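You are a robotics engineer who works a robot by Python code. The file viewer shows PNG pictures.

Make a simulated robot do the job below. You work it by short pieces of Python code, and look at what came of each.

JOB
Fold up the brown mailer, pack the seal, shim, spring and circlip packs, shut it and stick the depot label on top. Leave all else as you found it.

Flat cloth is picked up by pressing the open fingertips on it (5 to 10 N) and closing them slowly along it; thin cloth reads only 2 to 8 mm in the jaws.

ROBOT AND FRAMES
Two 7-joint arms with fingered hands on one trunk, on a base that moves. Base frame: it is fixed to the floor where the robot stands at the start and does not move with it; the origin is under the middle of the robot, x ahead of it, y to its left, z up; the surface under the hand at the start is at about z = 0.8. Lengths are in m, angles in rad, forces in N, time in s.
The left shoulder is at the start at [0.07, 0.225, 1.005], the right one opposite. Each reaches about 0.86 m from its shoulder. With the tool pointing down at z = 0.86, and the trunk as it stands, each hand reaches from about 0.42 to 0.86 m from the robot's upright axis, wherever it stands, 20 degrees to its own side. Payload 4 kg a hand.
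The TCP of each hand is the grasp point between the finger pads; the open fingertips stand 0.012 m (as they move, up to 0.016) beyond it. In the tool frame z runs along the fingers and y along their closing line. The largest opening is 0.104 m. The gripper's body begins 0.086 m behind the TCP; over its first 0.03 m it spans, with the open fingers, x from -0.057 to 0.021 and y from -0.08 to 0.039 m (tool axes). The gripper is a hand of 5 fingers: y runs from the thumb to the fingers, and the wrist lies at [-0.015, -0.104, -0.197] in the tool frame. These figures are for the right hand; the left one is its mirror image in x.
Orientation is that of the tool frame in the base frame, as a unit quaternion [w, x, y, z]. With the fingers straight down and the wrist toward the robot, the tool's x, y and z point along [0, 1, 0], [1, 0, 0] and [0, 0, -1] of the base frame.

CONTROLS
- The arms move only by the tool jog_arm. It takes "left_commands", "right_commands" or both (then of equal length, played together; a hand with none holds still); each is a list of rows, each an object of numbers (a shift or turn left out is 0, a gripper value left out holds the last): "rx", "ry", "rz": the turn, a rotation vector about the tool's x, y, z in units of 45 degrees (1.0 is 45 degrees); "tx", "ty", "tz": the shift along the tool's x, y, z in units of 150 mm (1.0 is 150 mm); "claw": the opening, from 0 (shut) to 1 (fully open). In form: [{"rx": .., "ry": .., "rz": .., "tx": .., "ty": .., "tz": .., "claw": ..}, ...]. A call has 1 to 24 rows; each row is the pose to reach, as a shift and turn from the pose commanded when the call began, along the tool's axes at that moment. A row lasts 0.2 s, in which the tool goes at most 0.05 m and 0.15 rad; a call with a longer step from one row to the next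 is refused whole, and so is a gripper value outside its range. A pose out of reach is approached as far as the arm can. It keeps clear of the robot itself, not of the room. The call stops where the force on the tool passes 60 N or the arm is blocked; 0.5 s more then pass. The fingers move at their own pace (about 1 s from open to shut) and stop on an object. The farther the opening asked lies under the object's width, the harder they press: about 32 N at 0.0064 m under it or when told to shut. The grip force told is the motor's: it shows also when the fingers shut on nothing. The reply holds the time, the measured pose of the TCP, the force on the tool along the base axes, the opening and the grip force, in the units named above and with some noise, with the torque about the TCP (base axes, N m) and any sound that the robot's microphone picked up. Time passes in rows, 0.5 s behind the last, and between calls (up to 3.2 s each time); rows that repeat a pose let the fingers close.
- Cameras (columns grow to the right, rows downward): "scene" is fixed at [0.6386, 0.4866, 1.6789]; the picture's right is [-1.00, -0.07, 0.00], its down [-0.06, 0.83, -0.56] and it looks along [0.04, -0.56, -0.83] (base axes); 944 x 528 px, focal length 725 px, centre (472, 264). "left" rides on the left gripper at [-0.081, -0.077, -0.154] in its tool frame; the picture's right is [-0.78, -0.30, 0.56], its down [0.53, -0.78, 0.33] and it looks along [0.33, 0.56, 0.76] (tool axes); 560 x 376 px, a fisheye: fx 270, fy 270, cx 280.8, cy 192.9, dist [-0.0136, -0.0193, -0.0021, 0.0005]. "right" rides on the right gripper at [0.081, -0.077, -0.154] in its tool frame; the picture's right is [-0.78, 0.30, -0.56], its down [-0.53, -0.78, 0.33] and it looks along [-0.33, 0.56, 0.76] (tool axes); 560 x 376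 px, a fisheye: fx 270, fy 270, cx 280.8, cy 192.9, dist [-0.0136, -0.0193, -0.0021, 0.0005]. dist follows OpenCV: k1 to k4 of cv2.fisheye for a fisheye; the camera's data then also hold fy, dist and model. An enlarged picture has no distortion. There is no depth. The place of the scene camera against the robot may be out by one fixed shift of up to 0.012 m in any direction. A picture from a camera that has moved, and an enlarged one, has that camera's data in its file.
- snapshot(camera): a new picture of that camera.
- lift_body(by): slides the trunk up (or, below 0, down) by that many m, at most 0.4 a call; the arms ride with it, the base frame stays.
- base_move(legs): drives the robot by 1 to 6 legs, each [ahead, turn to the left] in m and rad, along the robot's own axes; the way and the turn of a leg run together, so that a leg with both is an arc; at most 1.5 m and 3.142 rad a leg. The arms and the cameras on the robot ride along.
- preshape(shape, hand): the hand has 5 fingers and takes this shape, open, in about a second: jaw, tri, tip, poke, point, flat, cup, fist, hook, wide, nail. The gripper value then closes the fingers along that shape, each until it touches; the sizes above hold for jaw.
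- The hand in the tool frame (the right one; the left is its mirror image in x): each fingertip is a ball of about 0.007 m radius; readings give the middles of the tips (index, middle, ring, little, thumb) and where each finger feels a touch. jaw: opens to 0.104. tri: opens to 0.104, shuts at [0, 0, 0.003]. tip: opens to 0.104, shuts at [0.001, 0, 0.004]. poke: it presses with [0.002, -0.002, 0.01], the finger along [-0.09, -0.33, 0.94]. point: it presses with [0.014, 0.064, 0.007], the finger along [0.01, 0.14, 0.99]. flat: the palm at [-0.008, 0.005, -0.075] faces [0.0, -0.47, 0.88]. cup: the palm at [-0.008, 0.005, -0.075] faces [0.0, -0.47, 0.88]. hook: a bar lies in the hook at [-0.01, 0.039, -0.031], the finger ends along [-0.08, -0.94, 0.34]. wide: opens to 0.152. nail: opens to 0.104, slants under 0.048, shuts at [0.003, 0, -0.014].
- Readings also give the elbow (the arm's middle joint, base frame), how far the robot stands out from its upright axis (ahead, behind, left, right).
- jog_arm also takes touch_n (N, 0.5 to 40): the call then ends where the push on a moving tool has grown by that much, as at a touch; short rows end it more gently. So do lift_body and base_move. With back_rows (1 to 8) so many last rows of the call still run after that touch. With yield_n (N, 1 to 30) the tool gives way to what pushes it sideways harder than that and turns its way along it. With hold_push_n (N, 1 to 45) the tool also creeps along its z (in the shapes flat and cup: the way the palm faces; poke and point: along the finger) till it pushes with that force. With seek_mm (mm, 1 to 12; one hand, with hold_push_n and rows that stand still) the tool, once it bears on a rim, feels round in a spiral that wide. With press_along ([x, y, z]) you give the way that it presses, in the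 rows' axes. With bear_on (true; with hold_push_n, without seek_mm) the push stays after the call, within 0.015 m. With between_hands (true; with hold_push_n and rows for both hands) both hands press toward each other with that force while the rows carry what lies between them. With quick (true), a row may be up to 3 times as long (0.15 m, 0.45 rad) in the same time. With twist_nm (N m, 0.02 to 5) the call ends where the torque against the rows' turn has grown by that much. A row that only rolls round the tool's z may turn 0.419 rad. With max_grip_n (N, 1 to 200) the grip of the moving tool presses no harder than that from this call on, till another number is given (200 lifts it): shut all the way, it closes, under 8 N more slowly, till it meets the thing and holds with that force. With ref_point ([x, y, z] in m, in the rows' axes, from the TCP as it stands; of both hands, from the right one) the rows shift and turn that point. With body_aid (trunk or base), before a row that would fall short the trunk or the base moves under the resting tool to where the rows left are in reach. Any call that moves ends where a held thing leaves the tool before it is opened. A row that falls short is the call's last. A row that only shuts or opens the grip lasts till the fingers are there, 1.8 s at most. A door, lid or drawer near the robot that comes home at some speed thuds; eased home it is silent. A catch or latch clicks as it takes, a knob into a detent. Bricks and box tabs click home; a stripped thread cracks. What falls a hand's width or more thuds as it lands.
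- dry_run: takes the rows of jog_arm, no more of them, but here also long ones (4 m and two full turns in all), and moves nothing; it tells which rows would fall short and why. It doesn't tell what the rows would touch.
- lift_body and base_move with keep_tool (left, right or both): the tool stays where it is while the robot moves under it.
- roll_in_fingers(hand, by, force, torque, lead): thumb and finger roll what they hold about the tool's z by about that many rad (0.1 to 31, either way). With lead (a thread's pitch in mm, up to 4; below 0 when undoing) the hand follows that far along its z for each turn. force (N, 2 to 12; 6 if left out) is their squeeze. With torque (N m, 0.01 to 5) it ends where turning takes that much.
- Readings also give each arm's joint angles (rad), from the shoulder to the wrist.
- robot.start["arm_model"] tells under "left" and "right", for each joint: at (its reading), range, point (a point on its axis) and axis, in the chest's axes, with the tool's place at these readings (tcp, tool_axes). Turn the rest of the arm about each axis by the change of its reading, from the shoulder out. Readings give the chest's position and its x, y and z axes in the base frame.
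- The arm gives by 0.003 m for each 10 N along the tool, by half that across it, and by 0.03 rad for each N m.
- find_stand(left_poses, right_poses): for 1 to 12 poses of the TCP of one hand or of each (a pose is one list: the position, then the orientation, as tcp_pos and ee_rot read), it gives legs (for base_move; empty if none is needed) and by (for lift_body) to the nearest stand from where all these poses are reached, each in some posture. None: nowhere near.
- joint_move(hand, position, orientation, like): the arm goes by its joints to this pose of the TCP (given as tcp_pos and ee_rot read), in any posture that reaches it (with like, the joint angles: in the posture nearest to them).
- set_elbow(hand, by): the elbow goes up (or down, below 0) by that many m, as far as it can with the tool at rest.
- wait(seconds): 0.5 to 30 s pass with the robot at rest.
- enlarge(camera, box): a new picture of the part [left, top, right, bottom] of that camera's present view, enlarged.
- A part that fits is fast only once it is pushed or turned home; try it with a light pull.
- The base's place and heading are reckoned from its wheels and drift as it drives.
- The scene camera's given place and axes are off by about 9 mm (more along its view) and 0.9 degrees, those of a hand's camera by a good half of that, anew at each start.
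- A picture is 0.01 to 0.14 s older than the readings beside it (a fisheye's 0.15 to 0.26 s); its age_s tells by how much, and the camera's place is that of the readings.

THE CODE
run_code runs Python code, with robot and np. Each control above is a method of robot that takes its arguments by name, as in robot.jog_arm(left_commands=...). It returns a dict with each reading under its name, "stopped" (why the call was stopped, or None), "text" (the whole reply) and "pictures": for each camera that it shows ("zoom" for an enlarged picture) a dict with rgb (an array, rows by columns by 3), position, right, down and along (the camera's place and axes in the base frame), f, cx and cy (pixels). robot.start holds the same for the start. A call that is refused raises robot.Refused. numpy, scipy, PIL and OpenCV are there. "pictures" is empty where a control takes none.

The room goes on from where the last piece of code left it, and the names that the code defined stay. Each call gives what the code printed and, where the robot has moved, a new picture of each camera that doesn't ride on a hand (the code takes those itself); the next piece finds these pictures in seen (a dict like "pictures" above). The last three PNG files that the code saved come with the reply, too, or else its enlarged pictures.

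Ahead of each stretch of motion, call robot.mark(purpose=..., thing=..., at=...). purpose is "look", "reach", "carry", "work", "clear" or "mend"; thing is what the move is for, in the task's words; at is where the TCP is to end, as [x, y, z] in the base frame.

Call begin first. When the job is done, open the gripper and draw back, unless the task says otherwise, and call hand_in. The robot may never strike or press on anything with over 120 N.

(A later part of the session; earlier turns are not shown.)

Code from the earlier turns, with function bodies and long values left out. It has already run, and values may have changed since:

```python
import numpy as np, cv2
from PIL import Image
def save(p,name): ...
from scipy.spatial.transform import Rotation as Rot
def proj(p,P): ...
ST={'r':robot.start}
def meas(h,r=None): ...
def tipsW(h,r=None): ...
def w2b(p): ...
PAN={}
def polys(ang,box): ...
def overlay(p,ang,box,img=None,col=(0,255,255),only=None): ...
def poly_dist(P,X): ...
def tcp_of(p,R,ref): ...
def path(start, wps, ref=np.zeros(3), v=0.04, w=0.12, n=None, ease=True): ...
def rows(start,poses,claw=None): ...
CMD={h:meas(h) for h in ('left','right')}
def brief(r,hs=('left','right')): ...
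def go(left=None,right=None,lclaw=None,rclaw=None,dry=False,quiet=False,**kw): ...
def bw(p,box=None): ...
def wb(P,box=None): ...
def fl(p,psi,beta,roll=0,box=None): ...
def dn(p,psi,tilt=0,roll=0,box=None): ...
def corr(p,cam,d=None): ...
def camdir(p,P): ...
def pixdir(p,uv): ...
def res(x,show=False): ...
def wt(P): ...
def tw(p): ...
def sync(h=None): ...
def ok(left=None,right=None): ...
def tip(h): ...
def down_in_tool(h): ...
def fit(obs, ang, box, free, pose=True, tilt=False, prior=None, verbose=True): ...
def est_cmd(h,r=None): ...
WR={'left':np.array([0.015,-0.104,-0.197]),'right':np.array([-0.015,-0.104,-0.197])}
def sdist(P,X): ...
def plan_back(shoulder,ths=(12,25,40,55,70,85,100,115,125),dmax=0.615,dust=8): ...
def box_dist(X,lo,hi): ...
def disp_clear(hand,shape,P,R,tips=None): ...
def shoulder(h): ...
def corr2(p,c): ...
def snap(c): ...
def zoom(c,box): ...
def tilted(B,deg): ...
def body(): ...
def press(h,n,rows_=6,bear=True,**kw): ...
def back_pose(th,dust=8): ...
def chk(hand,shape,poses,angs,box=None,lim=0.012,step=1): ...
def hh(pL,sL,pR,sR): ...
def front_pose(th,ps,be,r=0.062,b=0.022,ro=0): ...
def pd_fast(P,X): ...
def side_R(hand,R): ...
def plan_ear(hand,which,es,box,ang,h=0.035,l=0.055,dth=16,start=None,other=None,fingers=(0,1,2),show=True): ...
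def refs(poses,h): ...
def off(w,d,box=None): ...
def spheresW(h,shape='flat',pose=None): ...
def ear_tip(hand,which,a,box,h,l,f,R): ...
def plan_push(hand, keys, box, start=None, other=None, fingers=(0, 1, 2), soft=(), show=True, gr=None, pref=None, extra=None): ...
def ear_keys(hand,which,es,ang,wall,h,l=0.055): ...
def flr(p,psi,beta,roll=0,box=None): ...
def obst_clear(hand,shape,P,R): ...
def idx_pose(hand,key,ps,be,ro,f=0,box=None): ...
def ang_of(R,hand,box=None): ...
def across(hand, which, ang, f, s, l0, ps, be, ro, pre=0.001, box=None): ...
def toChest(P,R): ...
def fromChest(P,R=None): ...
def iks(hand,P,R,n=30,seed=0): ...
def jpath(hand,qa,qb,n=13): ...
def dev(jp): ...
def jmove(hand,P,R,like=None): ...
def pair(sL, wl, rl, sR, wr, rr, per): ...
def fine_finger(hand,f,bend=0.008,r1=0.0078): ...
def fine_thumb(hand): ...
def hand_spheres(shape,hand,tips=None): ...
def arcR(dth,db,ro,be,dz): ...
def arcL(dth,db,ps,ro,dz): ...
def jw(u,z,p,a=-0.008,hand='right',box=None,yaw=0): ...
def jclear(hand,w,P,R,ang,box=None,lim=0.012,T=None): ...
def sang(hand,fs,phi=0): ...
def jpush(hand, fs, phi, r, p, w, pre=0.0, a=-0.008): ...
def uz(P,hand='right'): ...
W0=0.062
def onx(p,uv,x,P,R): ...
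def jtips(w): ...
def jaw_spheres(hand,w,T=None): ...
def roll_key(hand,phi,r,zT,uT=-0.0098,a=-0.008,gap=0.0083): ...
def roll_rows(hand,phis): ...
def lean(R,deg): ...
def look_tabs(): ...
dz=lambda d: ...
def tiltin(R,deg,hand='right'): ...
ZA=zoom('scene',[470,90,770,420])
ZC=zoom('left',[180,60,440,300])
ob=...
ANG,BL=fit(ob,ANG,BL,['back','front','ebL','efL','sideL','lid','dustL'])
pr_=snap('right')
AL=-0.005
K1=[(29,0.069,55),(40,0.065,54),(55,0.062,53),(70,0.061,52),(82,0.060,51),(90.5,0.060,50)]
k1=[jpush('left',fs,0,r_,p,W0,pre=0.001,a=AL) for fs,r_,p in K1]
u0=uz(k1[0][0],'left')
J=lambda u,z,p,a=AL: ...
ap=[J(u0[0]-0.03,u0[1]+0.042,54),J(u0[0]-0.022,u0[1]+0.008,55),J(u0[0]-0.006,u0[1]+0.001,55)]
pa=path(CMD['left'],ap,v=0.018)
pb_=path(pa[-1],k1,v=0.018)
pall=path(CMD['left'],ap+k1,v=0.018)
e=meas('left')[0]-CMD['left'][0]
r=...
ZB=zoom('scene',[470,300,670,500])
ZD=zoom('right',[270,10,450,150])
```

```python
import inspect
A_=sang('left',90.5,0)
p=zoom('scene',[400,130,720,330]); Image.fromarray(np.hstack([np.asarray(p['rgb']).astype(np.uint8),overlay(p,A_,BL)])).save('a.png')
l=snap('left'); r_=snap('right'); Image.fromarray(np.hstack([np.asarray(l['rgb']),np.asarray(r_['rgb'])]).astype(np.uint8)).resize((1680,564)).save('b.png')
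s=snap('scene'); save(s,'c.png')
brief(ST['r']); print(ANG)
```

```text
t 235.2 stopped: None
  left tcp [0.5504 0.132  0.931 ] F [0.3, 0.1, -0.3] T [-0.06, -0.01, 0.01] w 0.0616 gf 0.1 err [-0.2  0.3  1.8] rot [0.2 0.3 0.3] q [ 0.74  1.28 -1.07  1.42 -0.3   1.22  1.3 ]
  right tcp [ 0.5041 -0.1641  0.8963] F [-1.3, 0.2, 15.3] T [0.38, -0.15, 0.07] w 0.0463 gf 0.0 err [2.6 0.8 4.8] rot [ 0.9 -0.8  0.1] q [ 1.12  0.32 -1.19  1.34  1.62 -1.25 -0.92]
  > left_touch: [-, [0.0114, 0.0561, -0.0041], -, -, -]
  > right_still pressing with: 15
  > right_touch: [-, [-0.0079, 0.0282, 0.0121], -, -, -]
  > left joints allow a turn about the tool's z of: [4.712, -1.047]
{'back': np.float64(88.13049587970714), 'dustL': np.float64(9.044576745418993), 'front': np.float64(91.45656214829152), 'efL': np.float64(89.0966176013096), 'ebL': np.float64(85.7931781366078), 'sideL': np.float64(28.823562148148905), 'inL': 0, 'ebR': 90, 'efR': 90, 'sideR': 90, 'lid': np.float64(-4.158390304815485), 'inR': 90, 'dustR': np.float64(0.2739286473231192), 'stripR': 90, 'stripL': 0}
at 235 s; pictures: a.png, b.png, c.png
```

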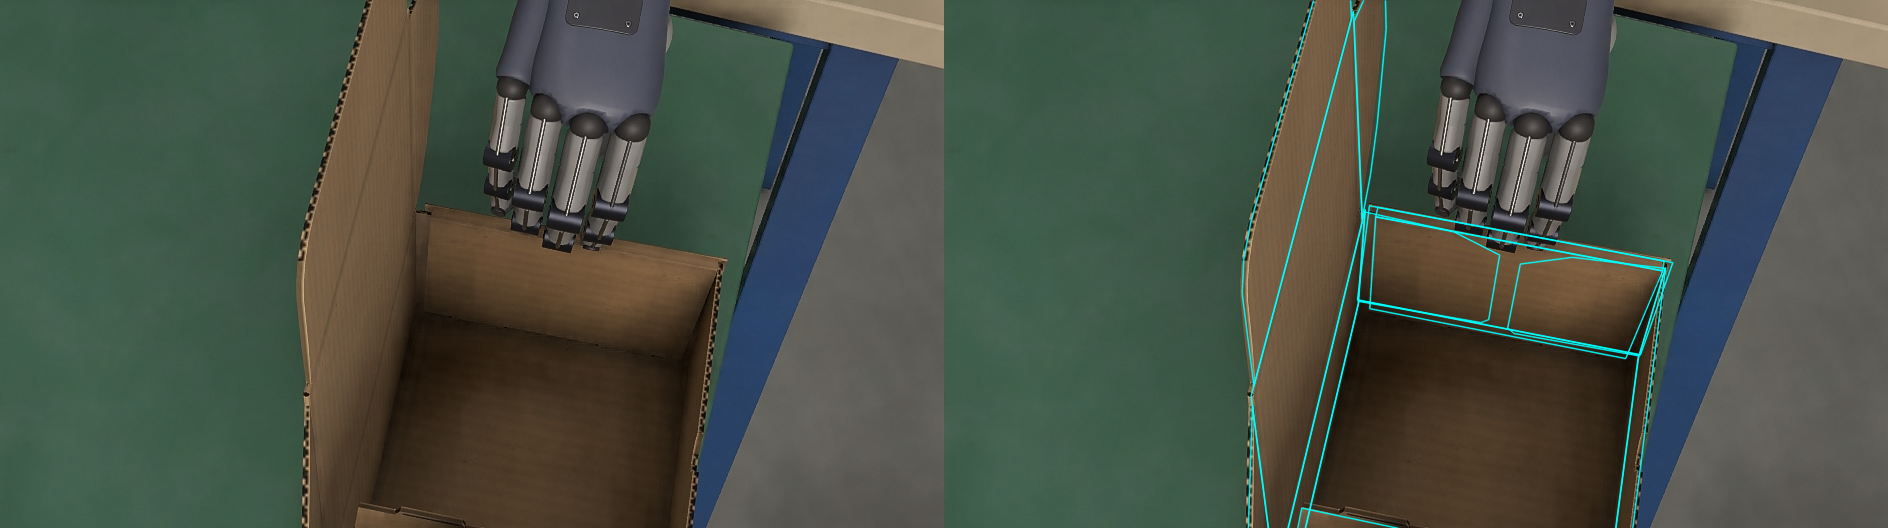

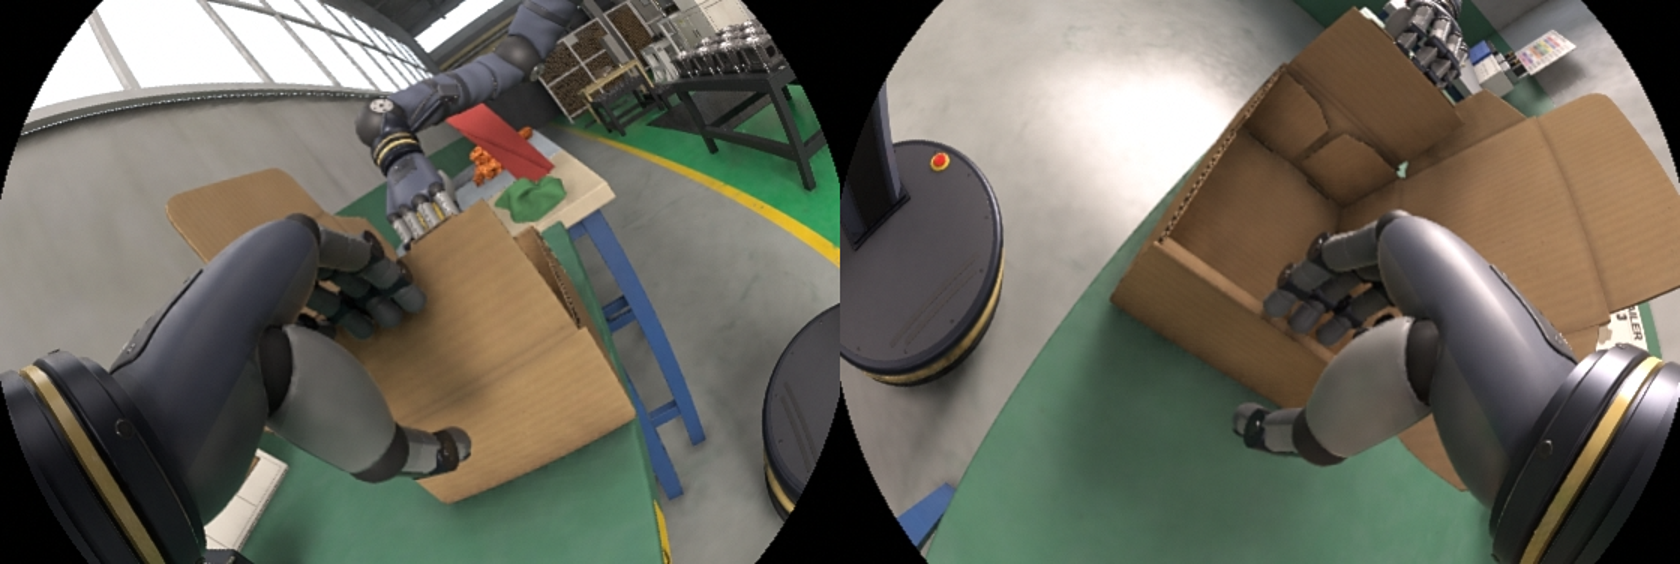

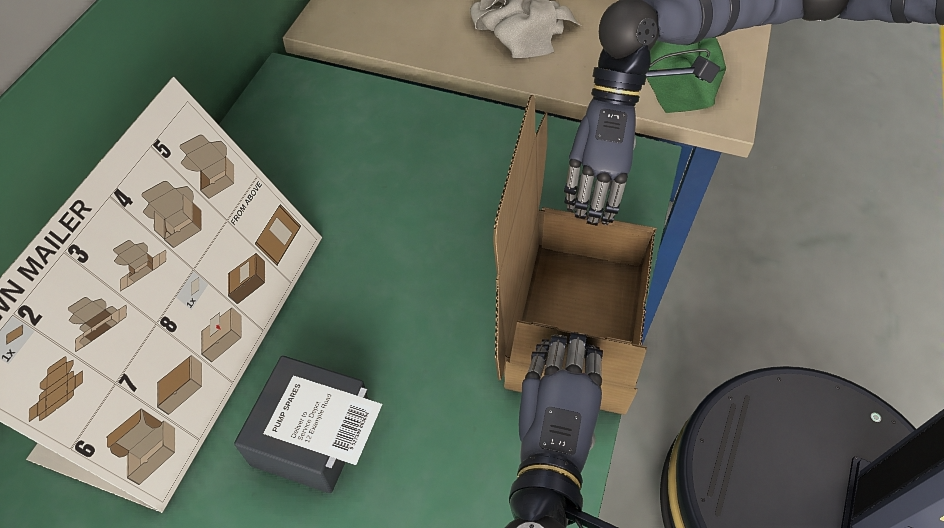

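```python
p=zoom('scene',[480,290,680,430]); Image.fromarray(np.hstack([np.asarray(p['rgb']).astype(np.uint8),overlay(p,A_,BL,only=['sideL','inL','stripL','front','back','base'])])).save('a.png')
p=zoom('right',[260,0,440,150]); save(p,'b.png')
k2=[jpush('left',90.5,ph,r,50,W0,pre=0.001,a=AL) for ph,r in ((15,.053),(30,.051),(50,.049),(70,.047))]+[roll_key('left',90,0.046,0.048,a=AL)[0]]
for k in k2: print(uz(k[0],'left'))
for ph in (90,98,110,130,150,165,172,180):
    k_,w_,p_=roll_key('left',ph,np.interp(ph,[90,110,130,150,165,180],[0.046,0.044,0.0425,0.041,0.040,0.038]),0.048,uT=-0.0105,a=AL); print(ph,uz(k_[0],'left'),round(w_,4),round(p_,1),jclear('left',w_,*k_,sang('left',90,ph),lim=0.004))
print(W0,AL)
```

```text
[-0.0237  0.1228 -0.005 ]
[-0.0104  0.1173 -0.005 ]
[ 0.0043  0.1061 -0.005 ]
[ 0.014   0.0914 -0.005 ]
[ 0.0183  0.0756 -0.005 ]
90 [ 0.018   0.0756 -0.005 ] 0.063 50.6 {'efL': 'thumb 4', 'sideL': 'thumb 2', 'inL': 'middle -1'}
98 [ 0.0183  0.0724 -0.005 ] 0.0591 54.7 {'efL': 'thumb 4', 'sideL': 'thumb 2', 'inL': 'middle -1'}
110 [ 0.0179  0.0677 -0.005 ] 0.0528 60.7 {'efL': 'thumb 4', 'sideL': 'thumb 2', 'inL': 'middle -1'}
130 [ 0.0156  0.0606 -0.005 ] 0.0415 70.7 {'efL': 'thumb 4', 'sideL': 'thumb 2', 'inL': 'middle -1'}
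150 [ 0.0112  0.055  -0.005 ] 0.0291 80.4 {'efL': 'thumb 3', 'sideL': 'thumb 2', 'inL': 'middle -1'}
165 [ 0.007   0.0521 -0.005 ] 0.0193 87.5 {'efL': 'thumb 3', 'sideL': 'thumb 1', 'inL': 'middle -1'}
172 [ 0.0048  0.0514 -0.005 ] 0.0146 89.8 {'efL': 'thumb 3', 'sideL': 'thumb 1', 'inL': 'middle -1'}
180 [ 0.0023  0.0509 -0.005 ] 0.0093 91.8 {'efL': 'thumb 3', 'sideL': 'thumb 1', 'inL': 'middle -1'}
0.062 -0.005
at 235 s; pictures: a.png, b.png
```

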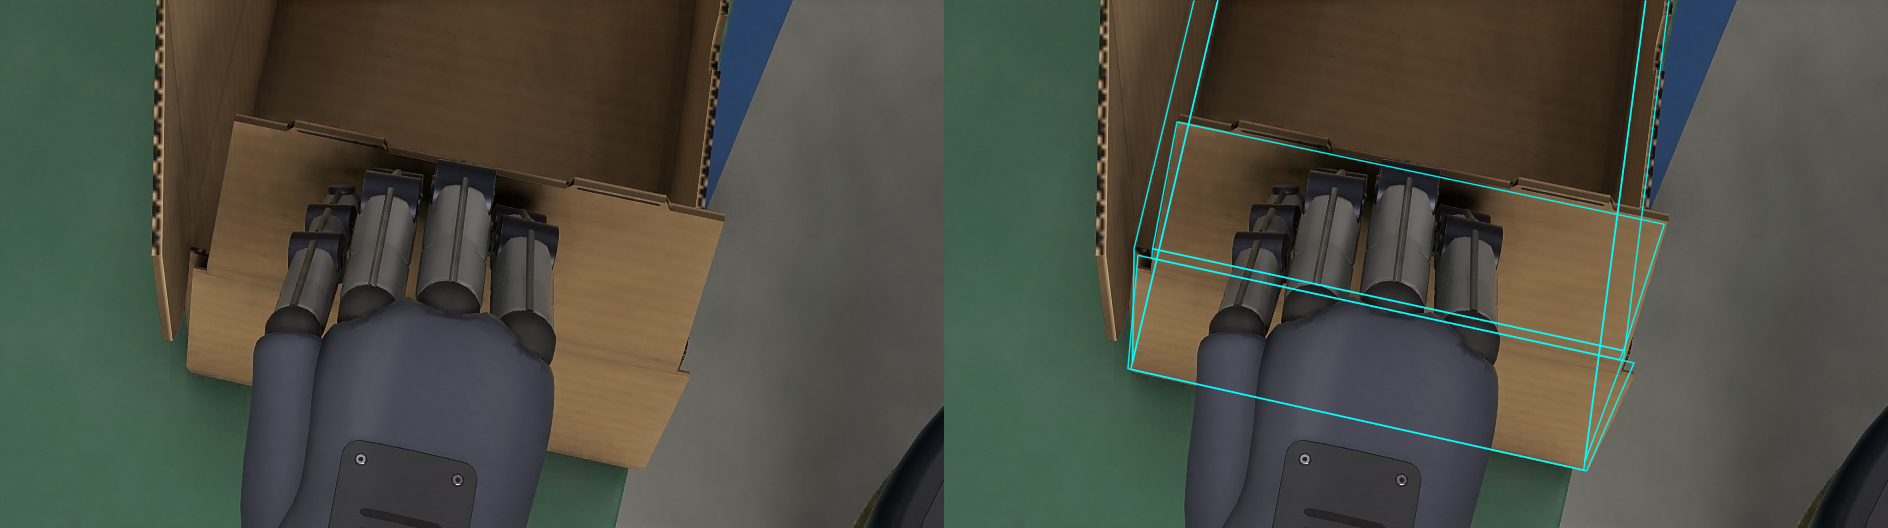

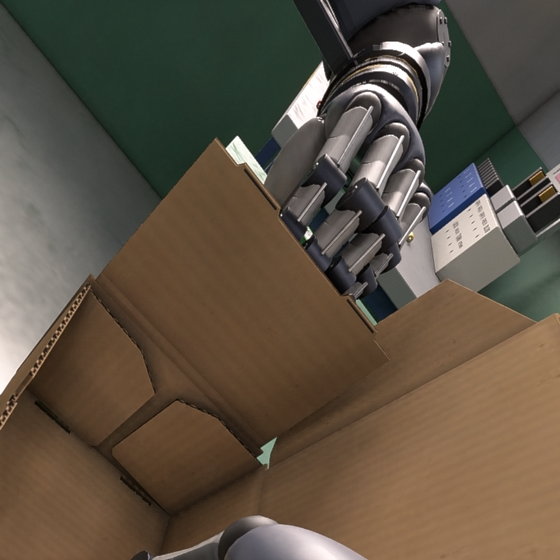

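```python
PL=path(CMD['left'],k2,v=0.010)
print(len(PL),ok(left=PL))
robot.mark(purpose='work',thing='mailer: left inner wall',at=[float(v) for v in PL[-1][0]])
r=go(left=PL)
A_=sang('left',90.5,90)
p=zoom('scene',[480,270,680,410]); Image.fromarray(np.hstack([np.asarray(p['rgb']).astype(np.uint8),overlay(p,A_,BL,only=['sideL','inL','stripL','front','back','base'])])).save('a.png')
p=zoom('right',[260,0,440,150]); save(p,'b.png')
```

```text
11 True
t 237.9 stopped: None
  left tcp [0.5402 0.0762 0.8773] F [0.8, 0.7, 1.8] T [-0.07, -0.01, 0.01] w 0.0626 gf 0.2 err [-0.8  0.4  2.4] rot [-0.3  0.2  0.3] q [ 0.68  1.14 -1.09  1.41 -0.35  1.09  1.24]
  > left_touch: [-, [0.0131, 0.0381, 0.012], -, -, -]
  > right_still pressing with: 15
  > right_touch: [-, [-0.0069, 0.0281, 0.0123], -, -, -]
  > left joints allow a turn about the tool's z of: [6.283, -1.222]
at 238 s; pictures: scene, a.png, b.png
```

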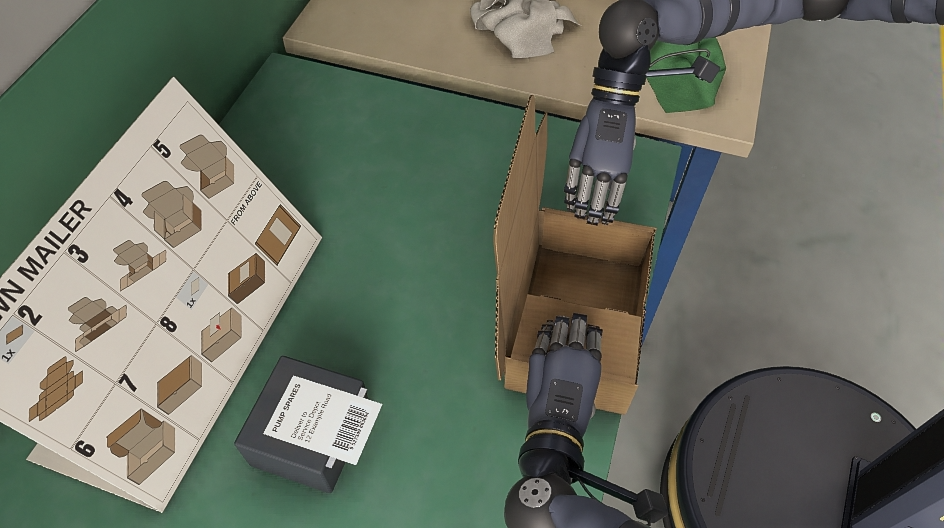

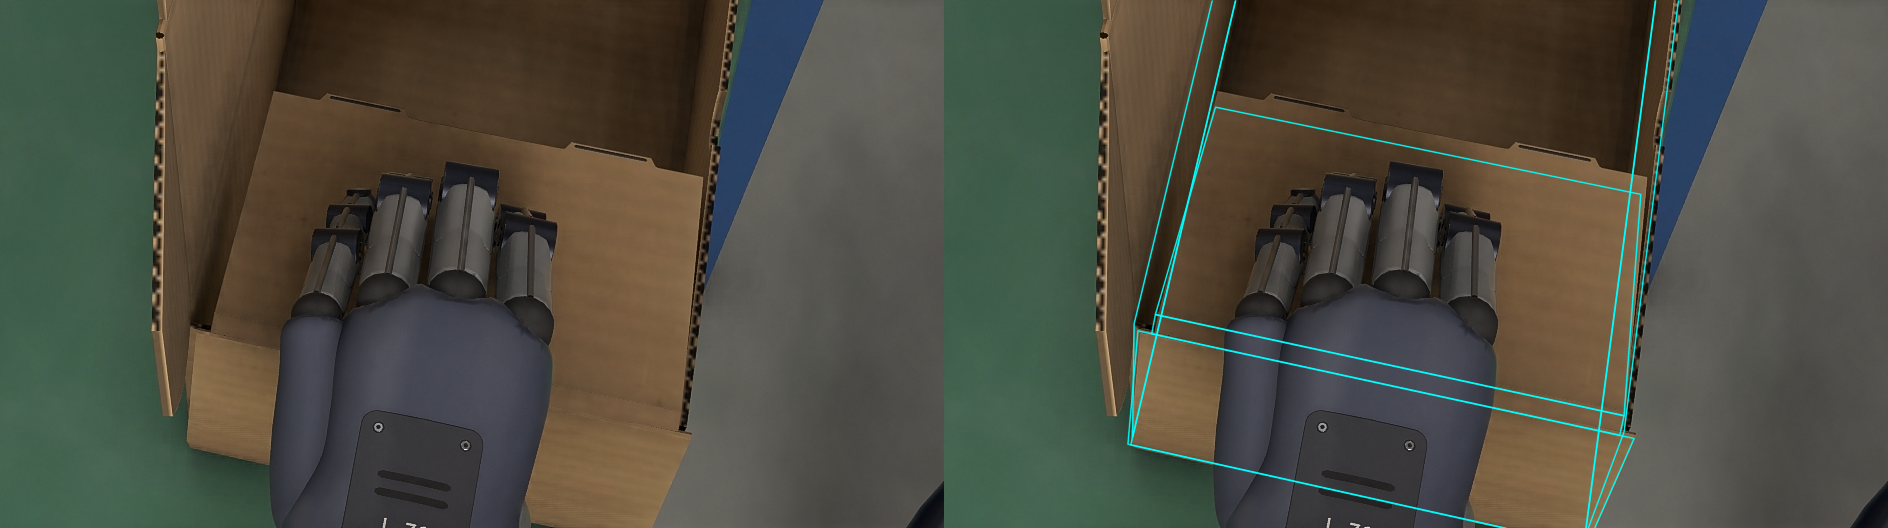

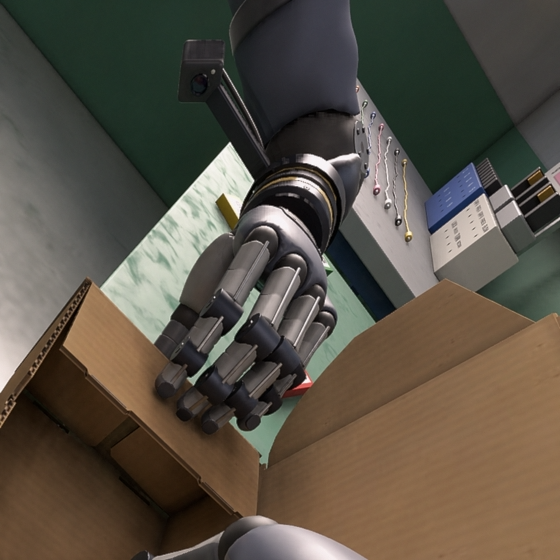

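```python
phs=[98,107,116,125,134,143,152,160,168,175,180]
KK=[roll_key('left',ph,np.interp(ph,[90,110,130,150,165,180],[0.046,0.044,0.0425,0.041,0.040,0.038]),0.048,uT=-0.0105,a=AL) for ph in phs]
PL=[k[0] for k in KK]; ws=[k[1] for k in KK]; print(np.round(ws,4))
PL=PL+[PL[-1]]*2; cl=[w/0.104 for w in ws[:-1]]+[0,0,0]
print(ok(left=PL))
robot.mark(purpose='work',thing='mailer: left inner wall',at=[float(v) for v in PL[-1][0]])
r=go(left=PL,lclaw=cl,max_grip_n=22)
print([uz(t,'left') for t in tipsW('left')])
A_=sang('left',90.5,180)
p=zoom('scene',[480,270,680,410]); Image.fromarray(np.hstack([np.asarray(p['rgb']).astype(np.uint8),overlay(p,A_,BL,only=['sideL','inL','stripL','front','back','base'])])).save('a.png')
p=zoom('right',[260,20,420,180]); save(p,'b.png')
```

```text
[0.0591 0.0544 0.0496 0.0445 0.0391 0.0335 0.0278 0.0226 0.0173 0.0126 0.0093]
True
t 241.0 stopped: None
  left tcp [0.5435 0.0904 0.8514] F [-1.6, -4.7, 1.1] T [-0.05, -0.04, 0.01] w 0.0265 gf 11.9 err [-0.2 -1.2  1.2] rot [-0.1  0.1 -0.2] q [ 1.09  1.14 -1.4   1.69 -1.25  0.96  2.08]
  > left_mean force: [-0.78, -3.73, 1.28]
  > left_touch: [[-0.0059, 0.0161, 0.0052], [0.0117, 0.0161, 0.0051], -, -, [-0.0013, -0.0057, -0.0001]]
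  > right_mean force: [-0.86, 0.21, 14.41]
  > right_still pressing with: 15
  > right_touch: [-, [-0.0072, 0.0276, 0.0115], -, -, -]
  > left joints allow a turn about the tool's z of: [5.585, -0.524]
[array([ 0.0235,  0.0475, -0.0115]), array([0.0245, 0.0479, 0.0062]), array([0.0244, 0.052 , 0.0225]), array([0.0222, 0.0631, 0.0371]), array([-0.0084,  0.0521, -0.0056])]
at 241 s; pictures: scene, a.png, b.png
```

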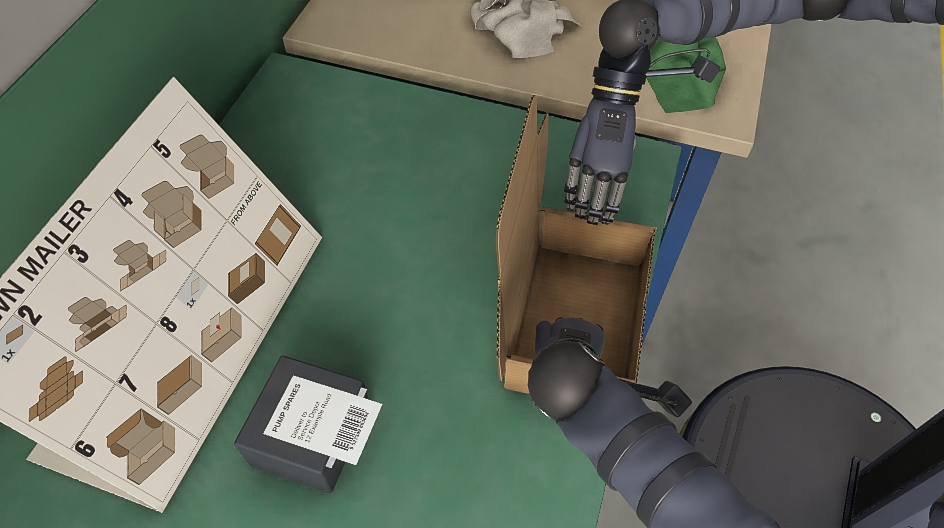

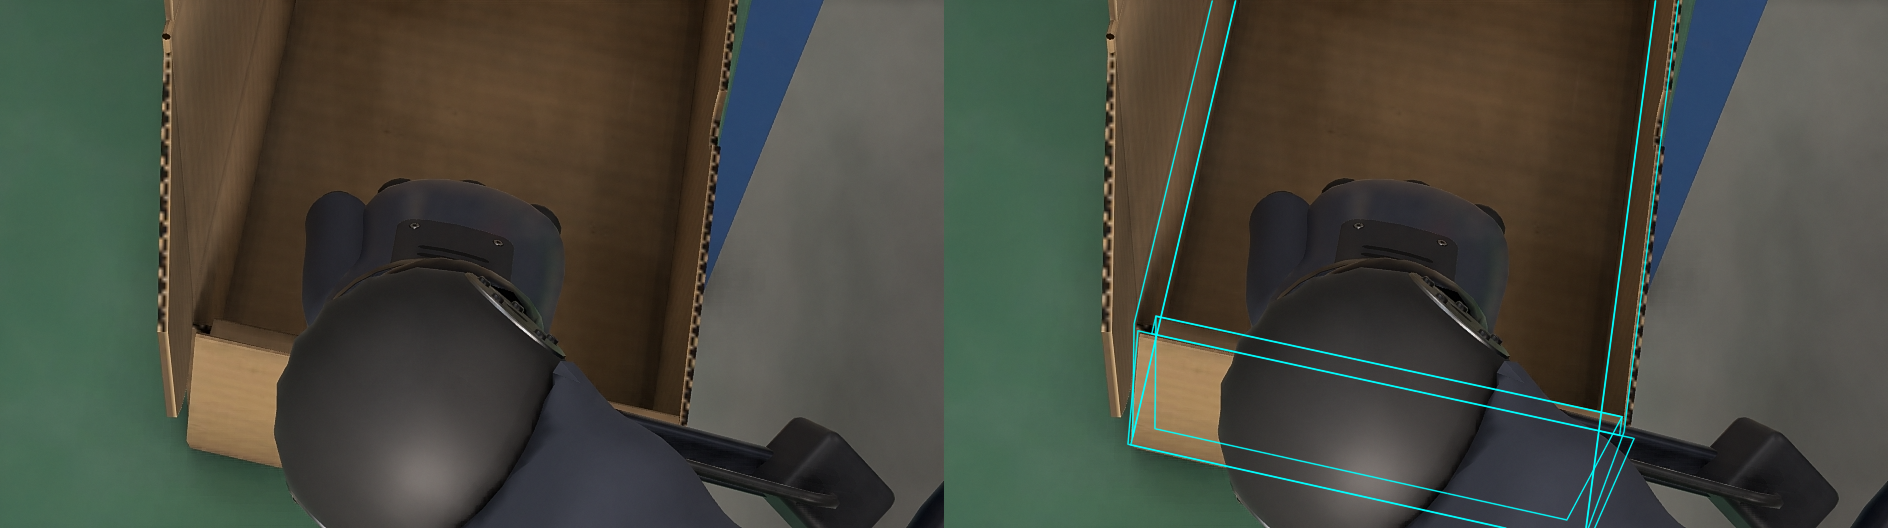

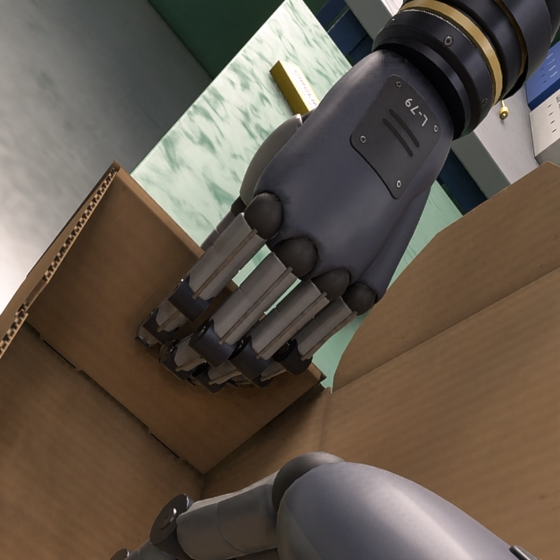

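```python
s=robot.snapshot(camera='right'); print(s['text'][:1500]); print(s.keys())
R_=snap('right')
uv1=proj(R_,bw([-0.04,0.110,0.003],BL))[0]; uv2=proj(R_,bw([0.04,0.110,0.003],BL))[0]; print(uv1,uv2)
c=(uv1+uv2)/2
p=zoom('right',[c[0]-35,c[1]-35,c[0]+35,c[1]+35]); 
q=zoom('scene',[500,335,550,375])
Image.fromarray(np.hstack([np.asarray(p['rgb']).astype(np.uint8),overlay(p,A_,BL,only=['inL','base'])])).save('a.png'); save(q,'b.png')
```

```text
taken
dict_keys(['stopped', 'text', 'taken', 'pictures'])
[279.4794  94.7345] [317.6036 126.3714]
at 241 s; pictures: a.png, b.png
```

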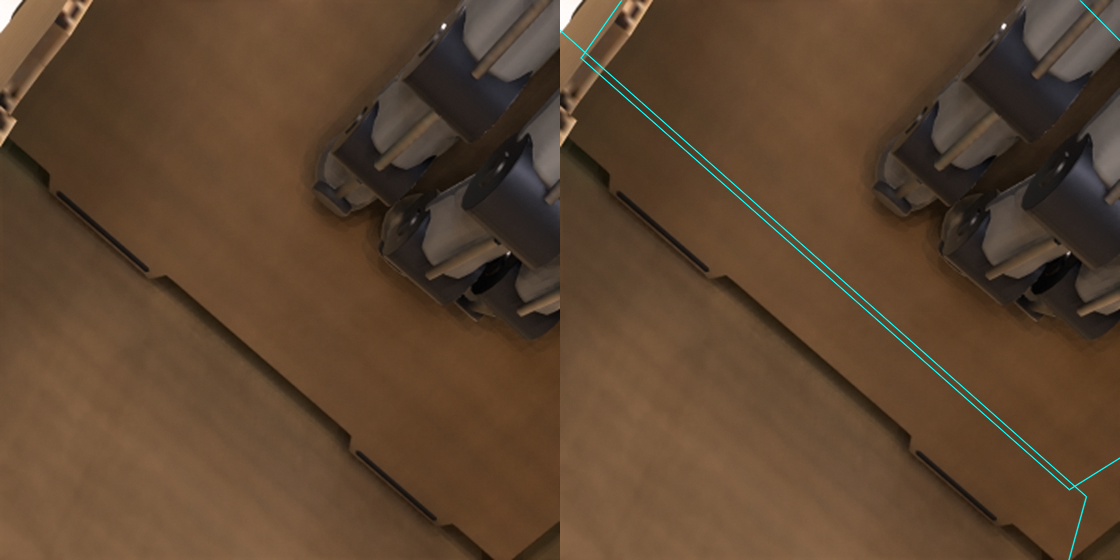

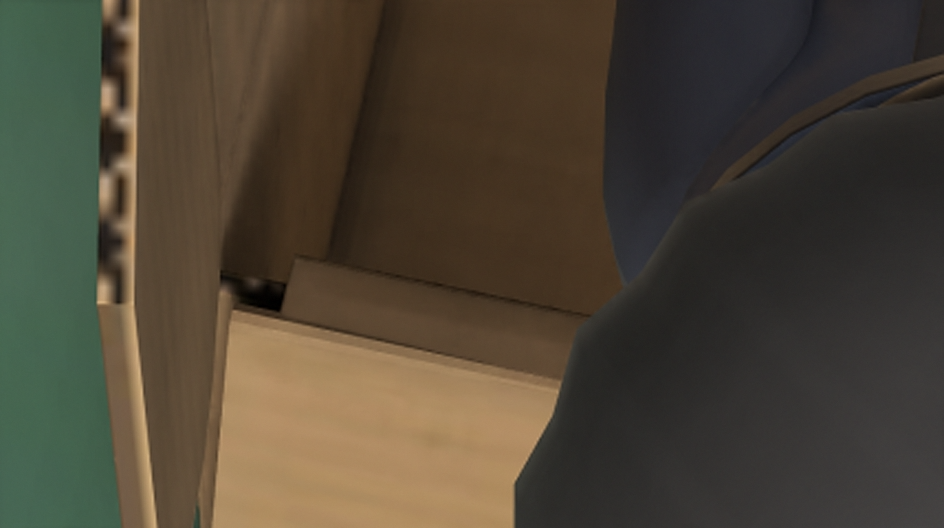

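```python
r=go(left=[CMD['left']]*3,lclaw=0,max_grip_n=28)
print([uz(t,'left') for t in tipsW('left')])
p=zoom('right',[c[0]-35,c[1]-35,c[0]+35,c[1]+35]); 
q=zoom('scene',[500,335,550,375])
Image.fromarray(np.hstack([np.asarray(p['rgb']).astype(np.uint8),overlay(p,A_,BL,only=['inL','base'])])).save('a.png'); save(q,'b.png')
```

```text
t 242.1 stopped: None
  left tcp [0.5437 0.0901 0.8519] F [-1.0, -5.0, 1.2] T [-0.13, 0.04, -0.09] w 0.0216 gf 20.2 err [-0.  -1.5  1.7] rot [-0.2  0.1 -0.2] q [ 1.09  1.14 -1.4   1.69 -1.25  0.96  2.08]
  > left_mean force: [-0.63, -4.76, 1.54]
  > left_touch: [[-0.0063, 0.0151, 0.0049], [0.0117, 0.0155, 0.0062], [0.0268, 0.0143, 0.0014], -, [-0.0016, -0.0059, 0.0013]]
  > right_mean force: [-1.03, 0.15, 14.94]
  > right_still pressing with: 15
  > right_touch: [-, [-0.008, 0.0285, 0.0122], -, -, -]
  > left joints allow a turn about the tool's z of: [5.585, -0.524]
[array([ 0.0231,  0.0482, -0.012 ]), array([0.0234, 0.0477, 0.006 ]), array([0.0227, 0.0518, 0.0218]), array([0.0188, 0.0648, 0.0381]), array([-0.0076,  0.0518, -0.0057])]
at 242 s; pictures: scene, a.png, b.png
```

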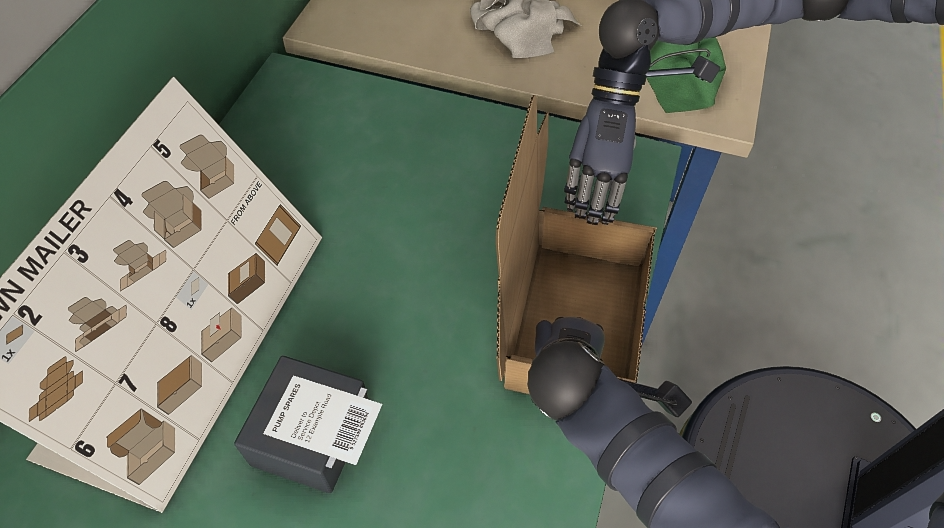

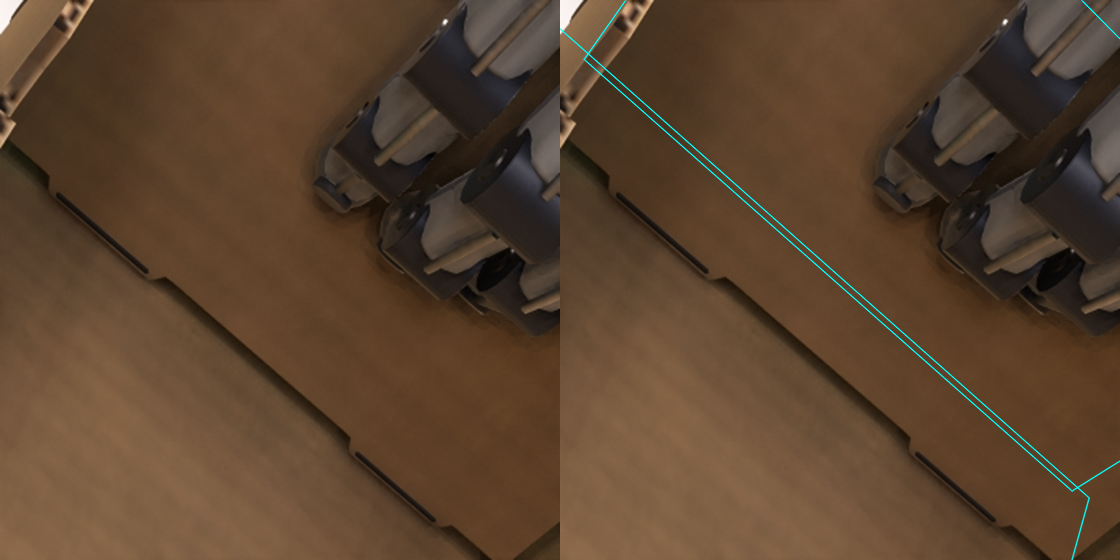

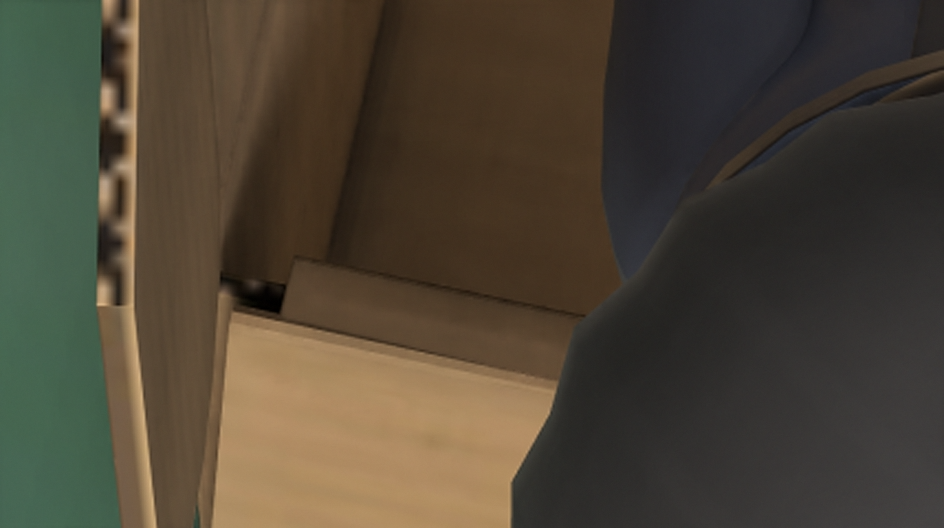

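```python
R_=snap('right'); L_=snap('left')
ims=[]
for cam,pic,X,h in (('right',R_,[0.074,0.114,0.085],12),('right',R_,[-0.074,0.114,0.085],12),('left',L_,[-0.074,0.114,0.085],25)):
    uv=proj(pic,bw(X,BL))[0]; print(uv); p=zoom(cam,[uv[0]-h,uv[1]-h,uv[0]+h,uv[1]+h]); ims.append(cv2.resize(np.asarray(p['rgb']).astype(np.uint8),(560,560)))
Image.fromarray(np.hstack(ims)).save('a.png'); Image.fromarray(np.asarray(L_['rgb']).astype(np.uint8)).resize((1120,752)).save('b.png')
print({k:PAN[k] for k in ('sideL','stripL','inL','efL')})
```

```text
[370.4227 113.1859]
[295.9595  44.9859]
[349.1741 168.1737]
{'sideL': {'par': 'base', 'pt': array([0.    , 0.1185, 0.0015]), 'ax': array([1., 0., 0.]), 'poly': array([[-0.0787,  0.1185,  0.0015],
       [-0.0787,  0.2022,  0.0015],
       [ 0.0787,  0.2022,  0.0015],
       [ 0.0787,  0.1185,  0.0015]])}, 'stripL': {'par': 'sideL', 'pt': array([0.    , 0.2022, 0.0015]), 'ax': array([1., 0., 0.]), 'poly': array([[-0.0742,  0.2022,  0.0015],
       [-0.0742,  0.2087,  0.0015],
       [ 0.0742,  0.2087,  0.0015],
       [ 0.0742,  0.2022,  0.0015]])}, 'inL': {'par': 'stripL', 'pt': array([0.    , 0.2087, 0.0015]), 'ax': array([1., 0., 0.]), 'poly': array([[-0.0742,  0.2087,  0.0015],
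       [-0.0707,  0.2893,  0.0015],
       [ 0.0707,  0.2893,  0.0015],
       [ 0.0742,  0.2087,  0.0015]])}, 'efL': {'par': 'front', 'pt': array([0.    , 0.1155, 0.0015]), 'ax': array([1., 0., 0.]), 'poly': array([[-0.0807,  0.1155,  0.0015],
       [-0.0807,  0.1838,  0.0015],
       [-0.0847,  0.1877,  0.0015],
       [-0.1424,  0.1877,  0.0015],
       [-0.1554,  0.1623,  0.0015],
       [-0.1594,  0.1155,  0.0015]])}}
at 242 s; pictures: a.png, b.png
```

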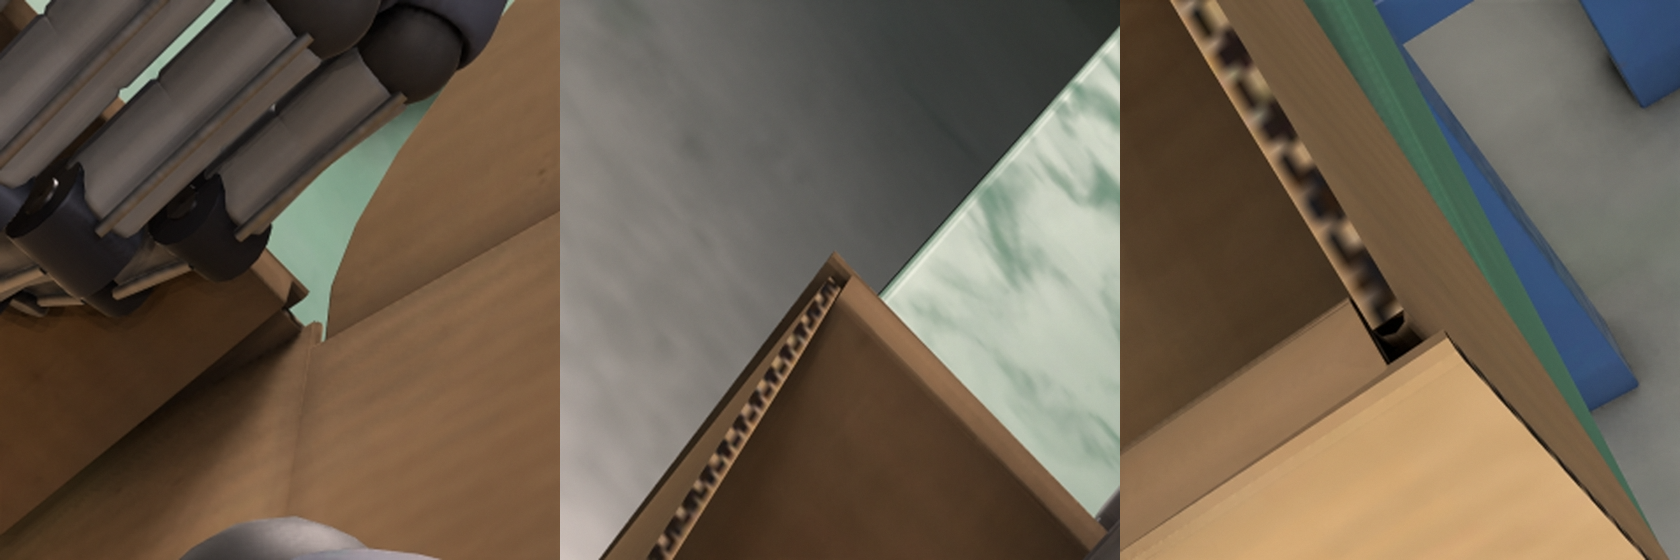

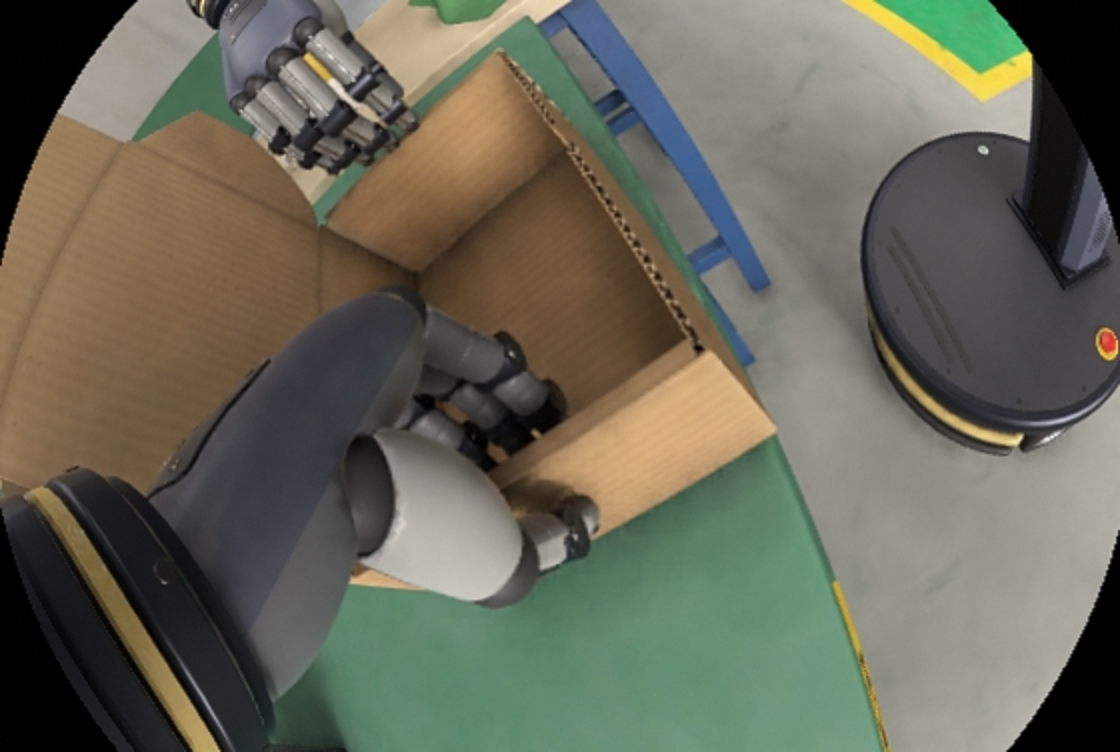

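```python
P0,R0=CMD['left']; piv=bw([AL,0.1185+0.0015,0.052],BL)
def rot_about(pose,piv,axis,deg):
    Q=Rot.from_rotvec(np.array(axis)*np.radians(deg)).as_matrix(); return piv+Q@(pose[0]-piv),Q@pose[1]
ax=BL['R'][:,0]
test=rot_about(CMD['left'],piv,ax,-9); print(uz(test[0]+test[1]@np.array([0.011,0.023,0.004]),'left'),uz(P0+R0@np.array([0.011,0.023,0.004]),'left'))
PL=[rot_about(CMD['left'],piv,ax,-d) for d in (1.5,3.5,5.5,7.5,9,9)]
robot.mark(purpose='work',thing='mailer: left inner wall',at=[float(v) for v in PL[-1][0]])
r=go(left=PL,lclaw=0,max_grip_n=24)
print([uz(t,'left') for t in tipsW('left')])
p=zoom('right',[c[0]-35,c[1]-35,c[0]+35,c[1]+35]); 
q=zoom('scene',[500,335,550,375])
Image.fromarray(np.hstack([np.asarray(p['rgb']).astype(np.uint8),overlay(p,A_,BL,only=['inL','base'])])).save('a.png'); save(q,'b.png')
```

```text
[0.0257 0.0504 0.006 ] [0.0251 0.0462 0.006 ]
t 243.8 stopped: None
  left tcp [0.543  0.0933 0.8515] F [-0.5, 1.3, 0.9] T [0.08, 0.02, -0.13] w 0.0121 gf 23.7 err [-0.7  1.8  0.7] rot [ 0.3  0.  -0.1] q [ 1.    1.18 -1.34  1.64 -1.04  0.93  1.87]
  > left_touch: [[-0.0069, 0.0084, 0.0035], [0.0109, 0.0083, 0.0031], -, [0.0429, 0.0104, -0.0126], [-0.001, -0.0007, 0.0009]]
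  > right_still pressing with: 15
  > right_touch: [-, [-0.0082, 0.0279, 0.0121], -, -, -]
  > left joints allow a turn about the tool's z of: [5.411, -0.524]
[array([ 0.0129,  0.0498, -0.0126]), array([0.0141, 0.0511, 0.0051]), array([0.0156, 0.0544, 0.0215]), array([0.0131, 0.0655, 0.036 ]), array([-0.0049,  0.0518, -0.0075])]
at 244 s; pictures: scene, a.png, b.png
```

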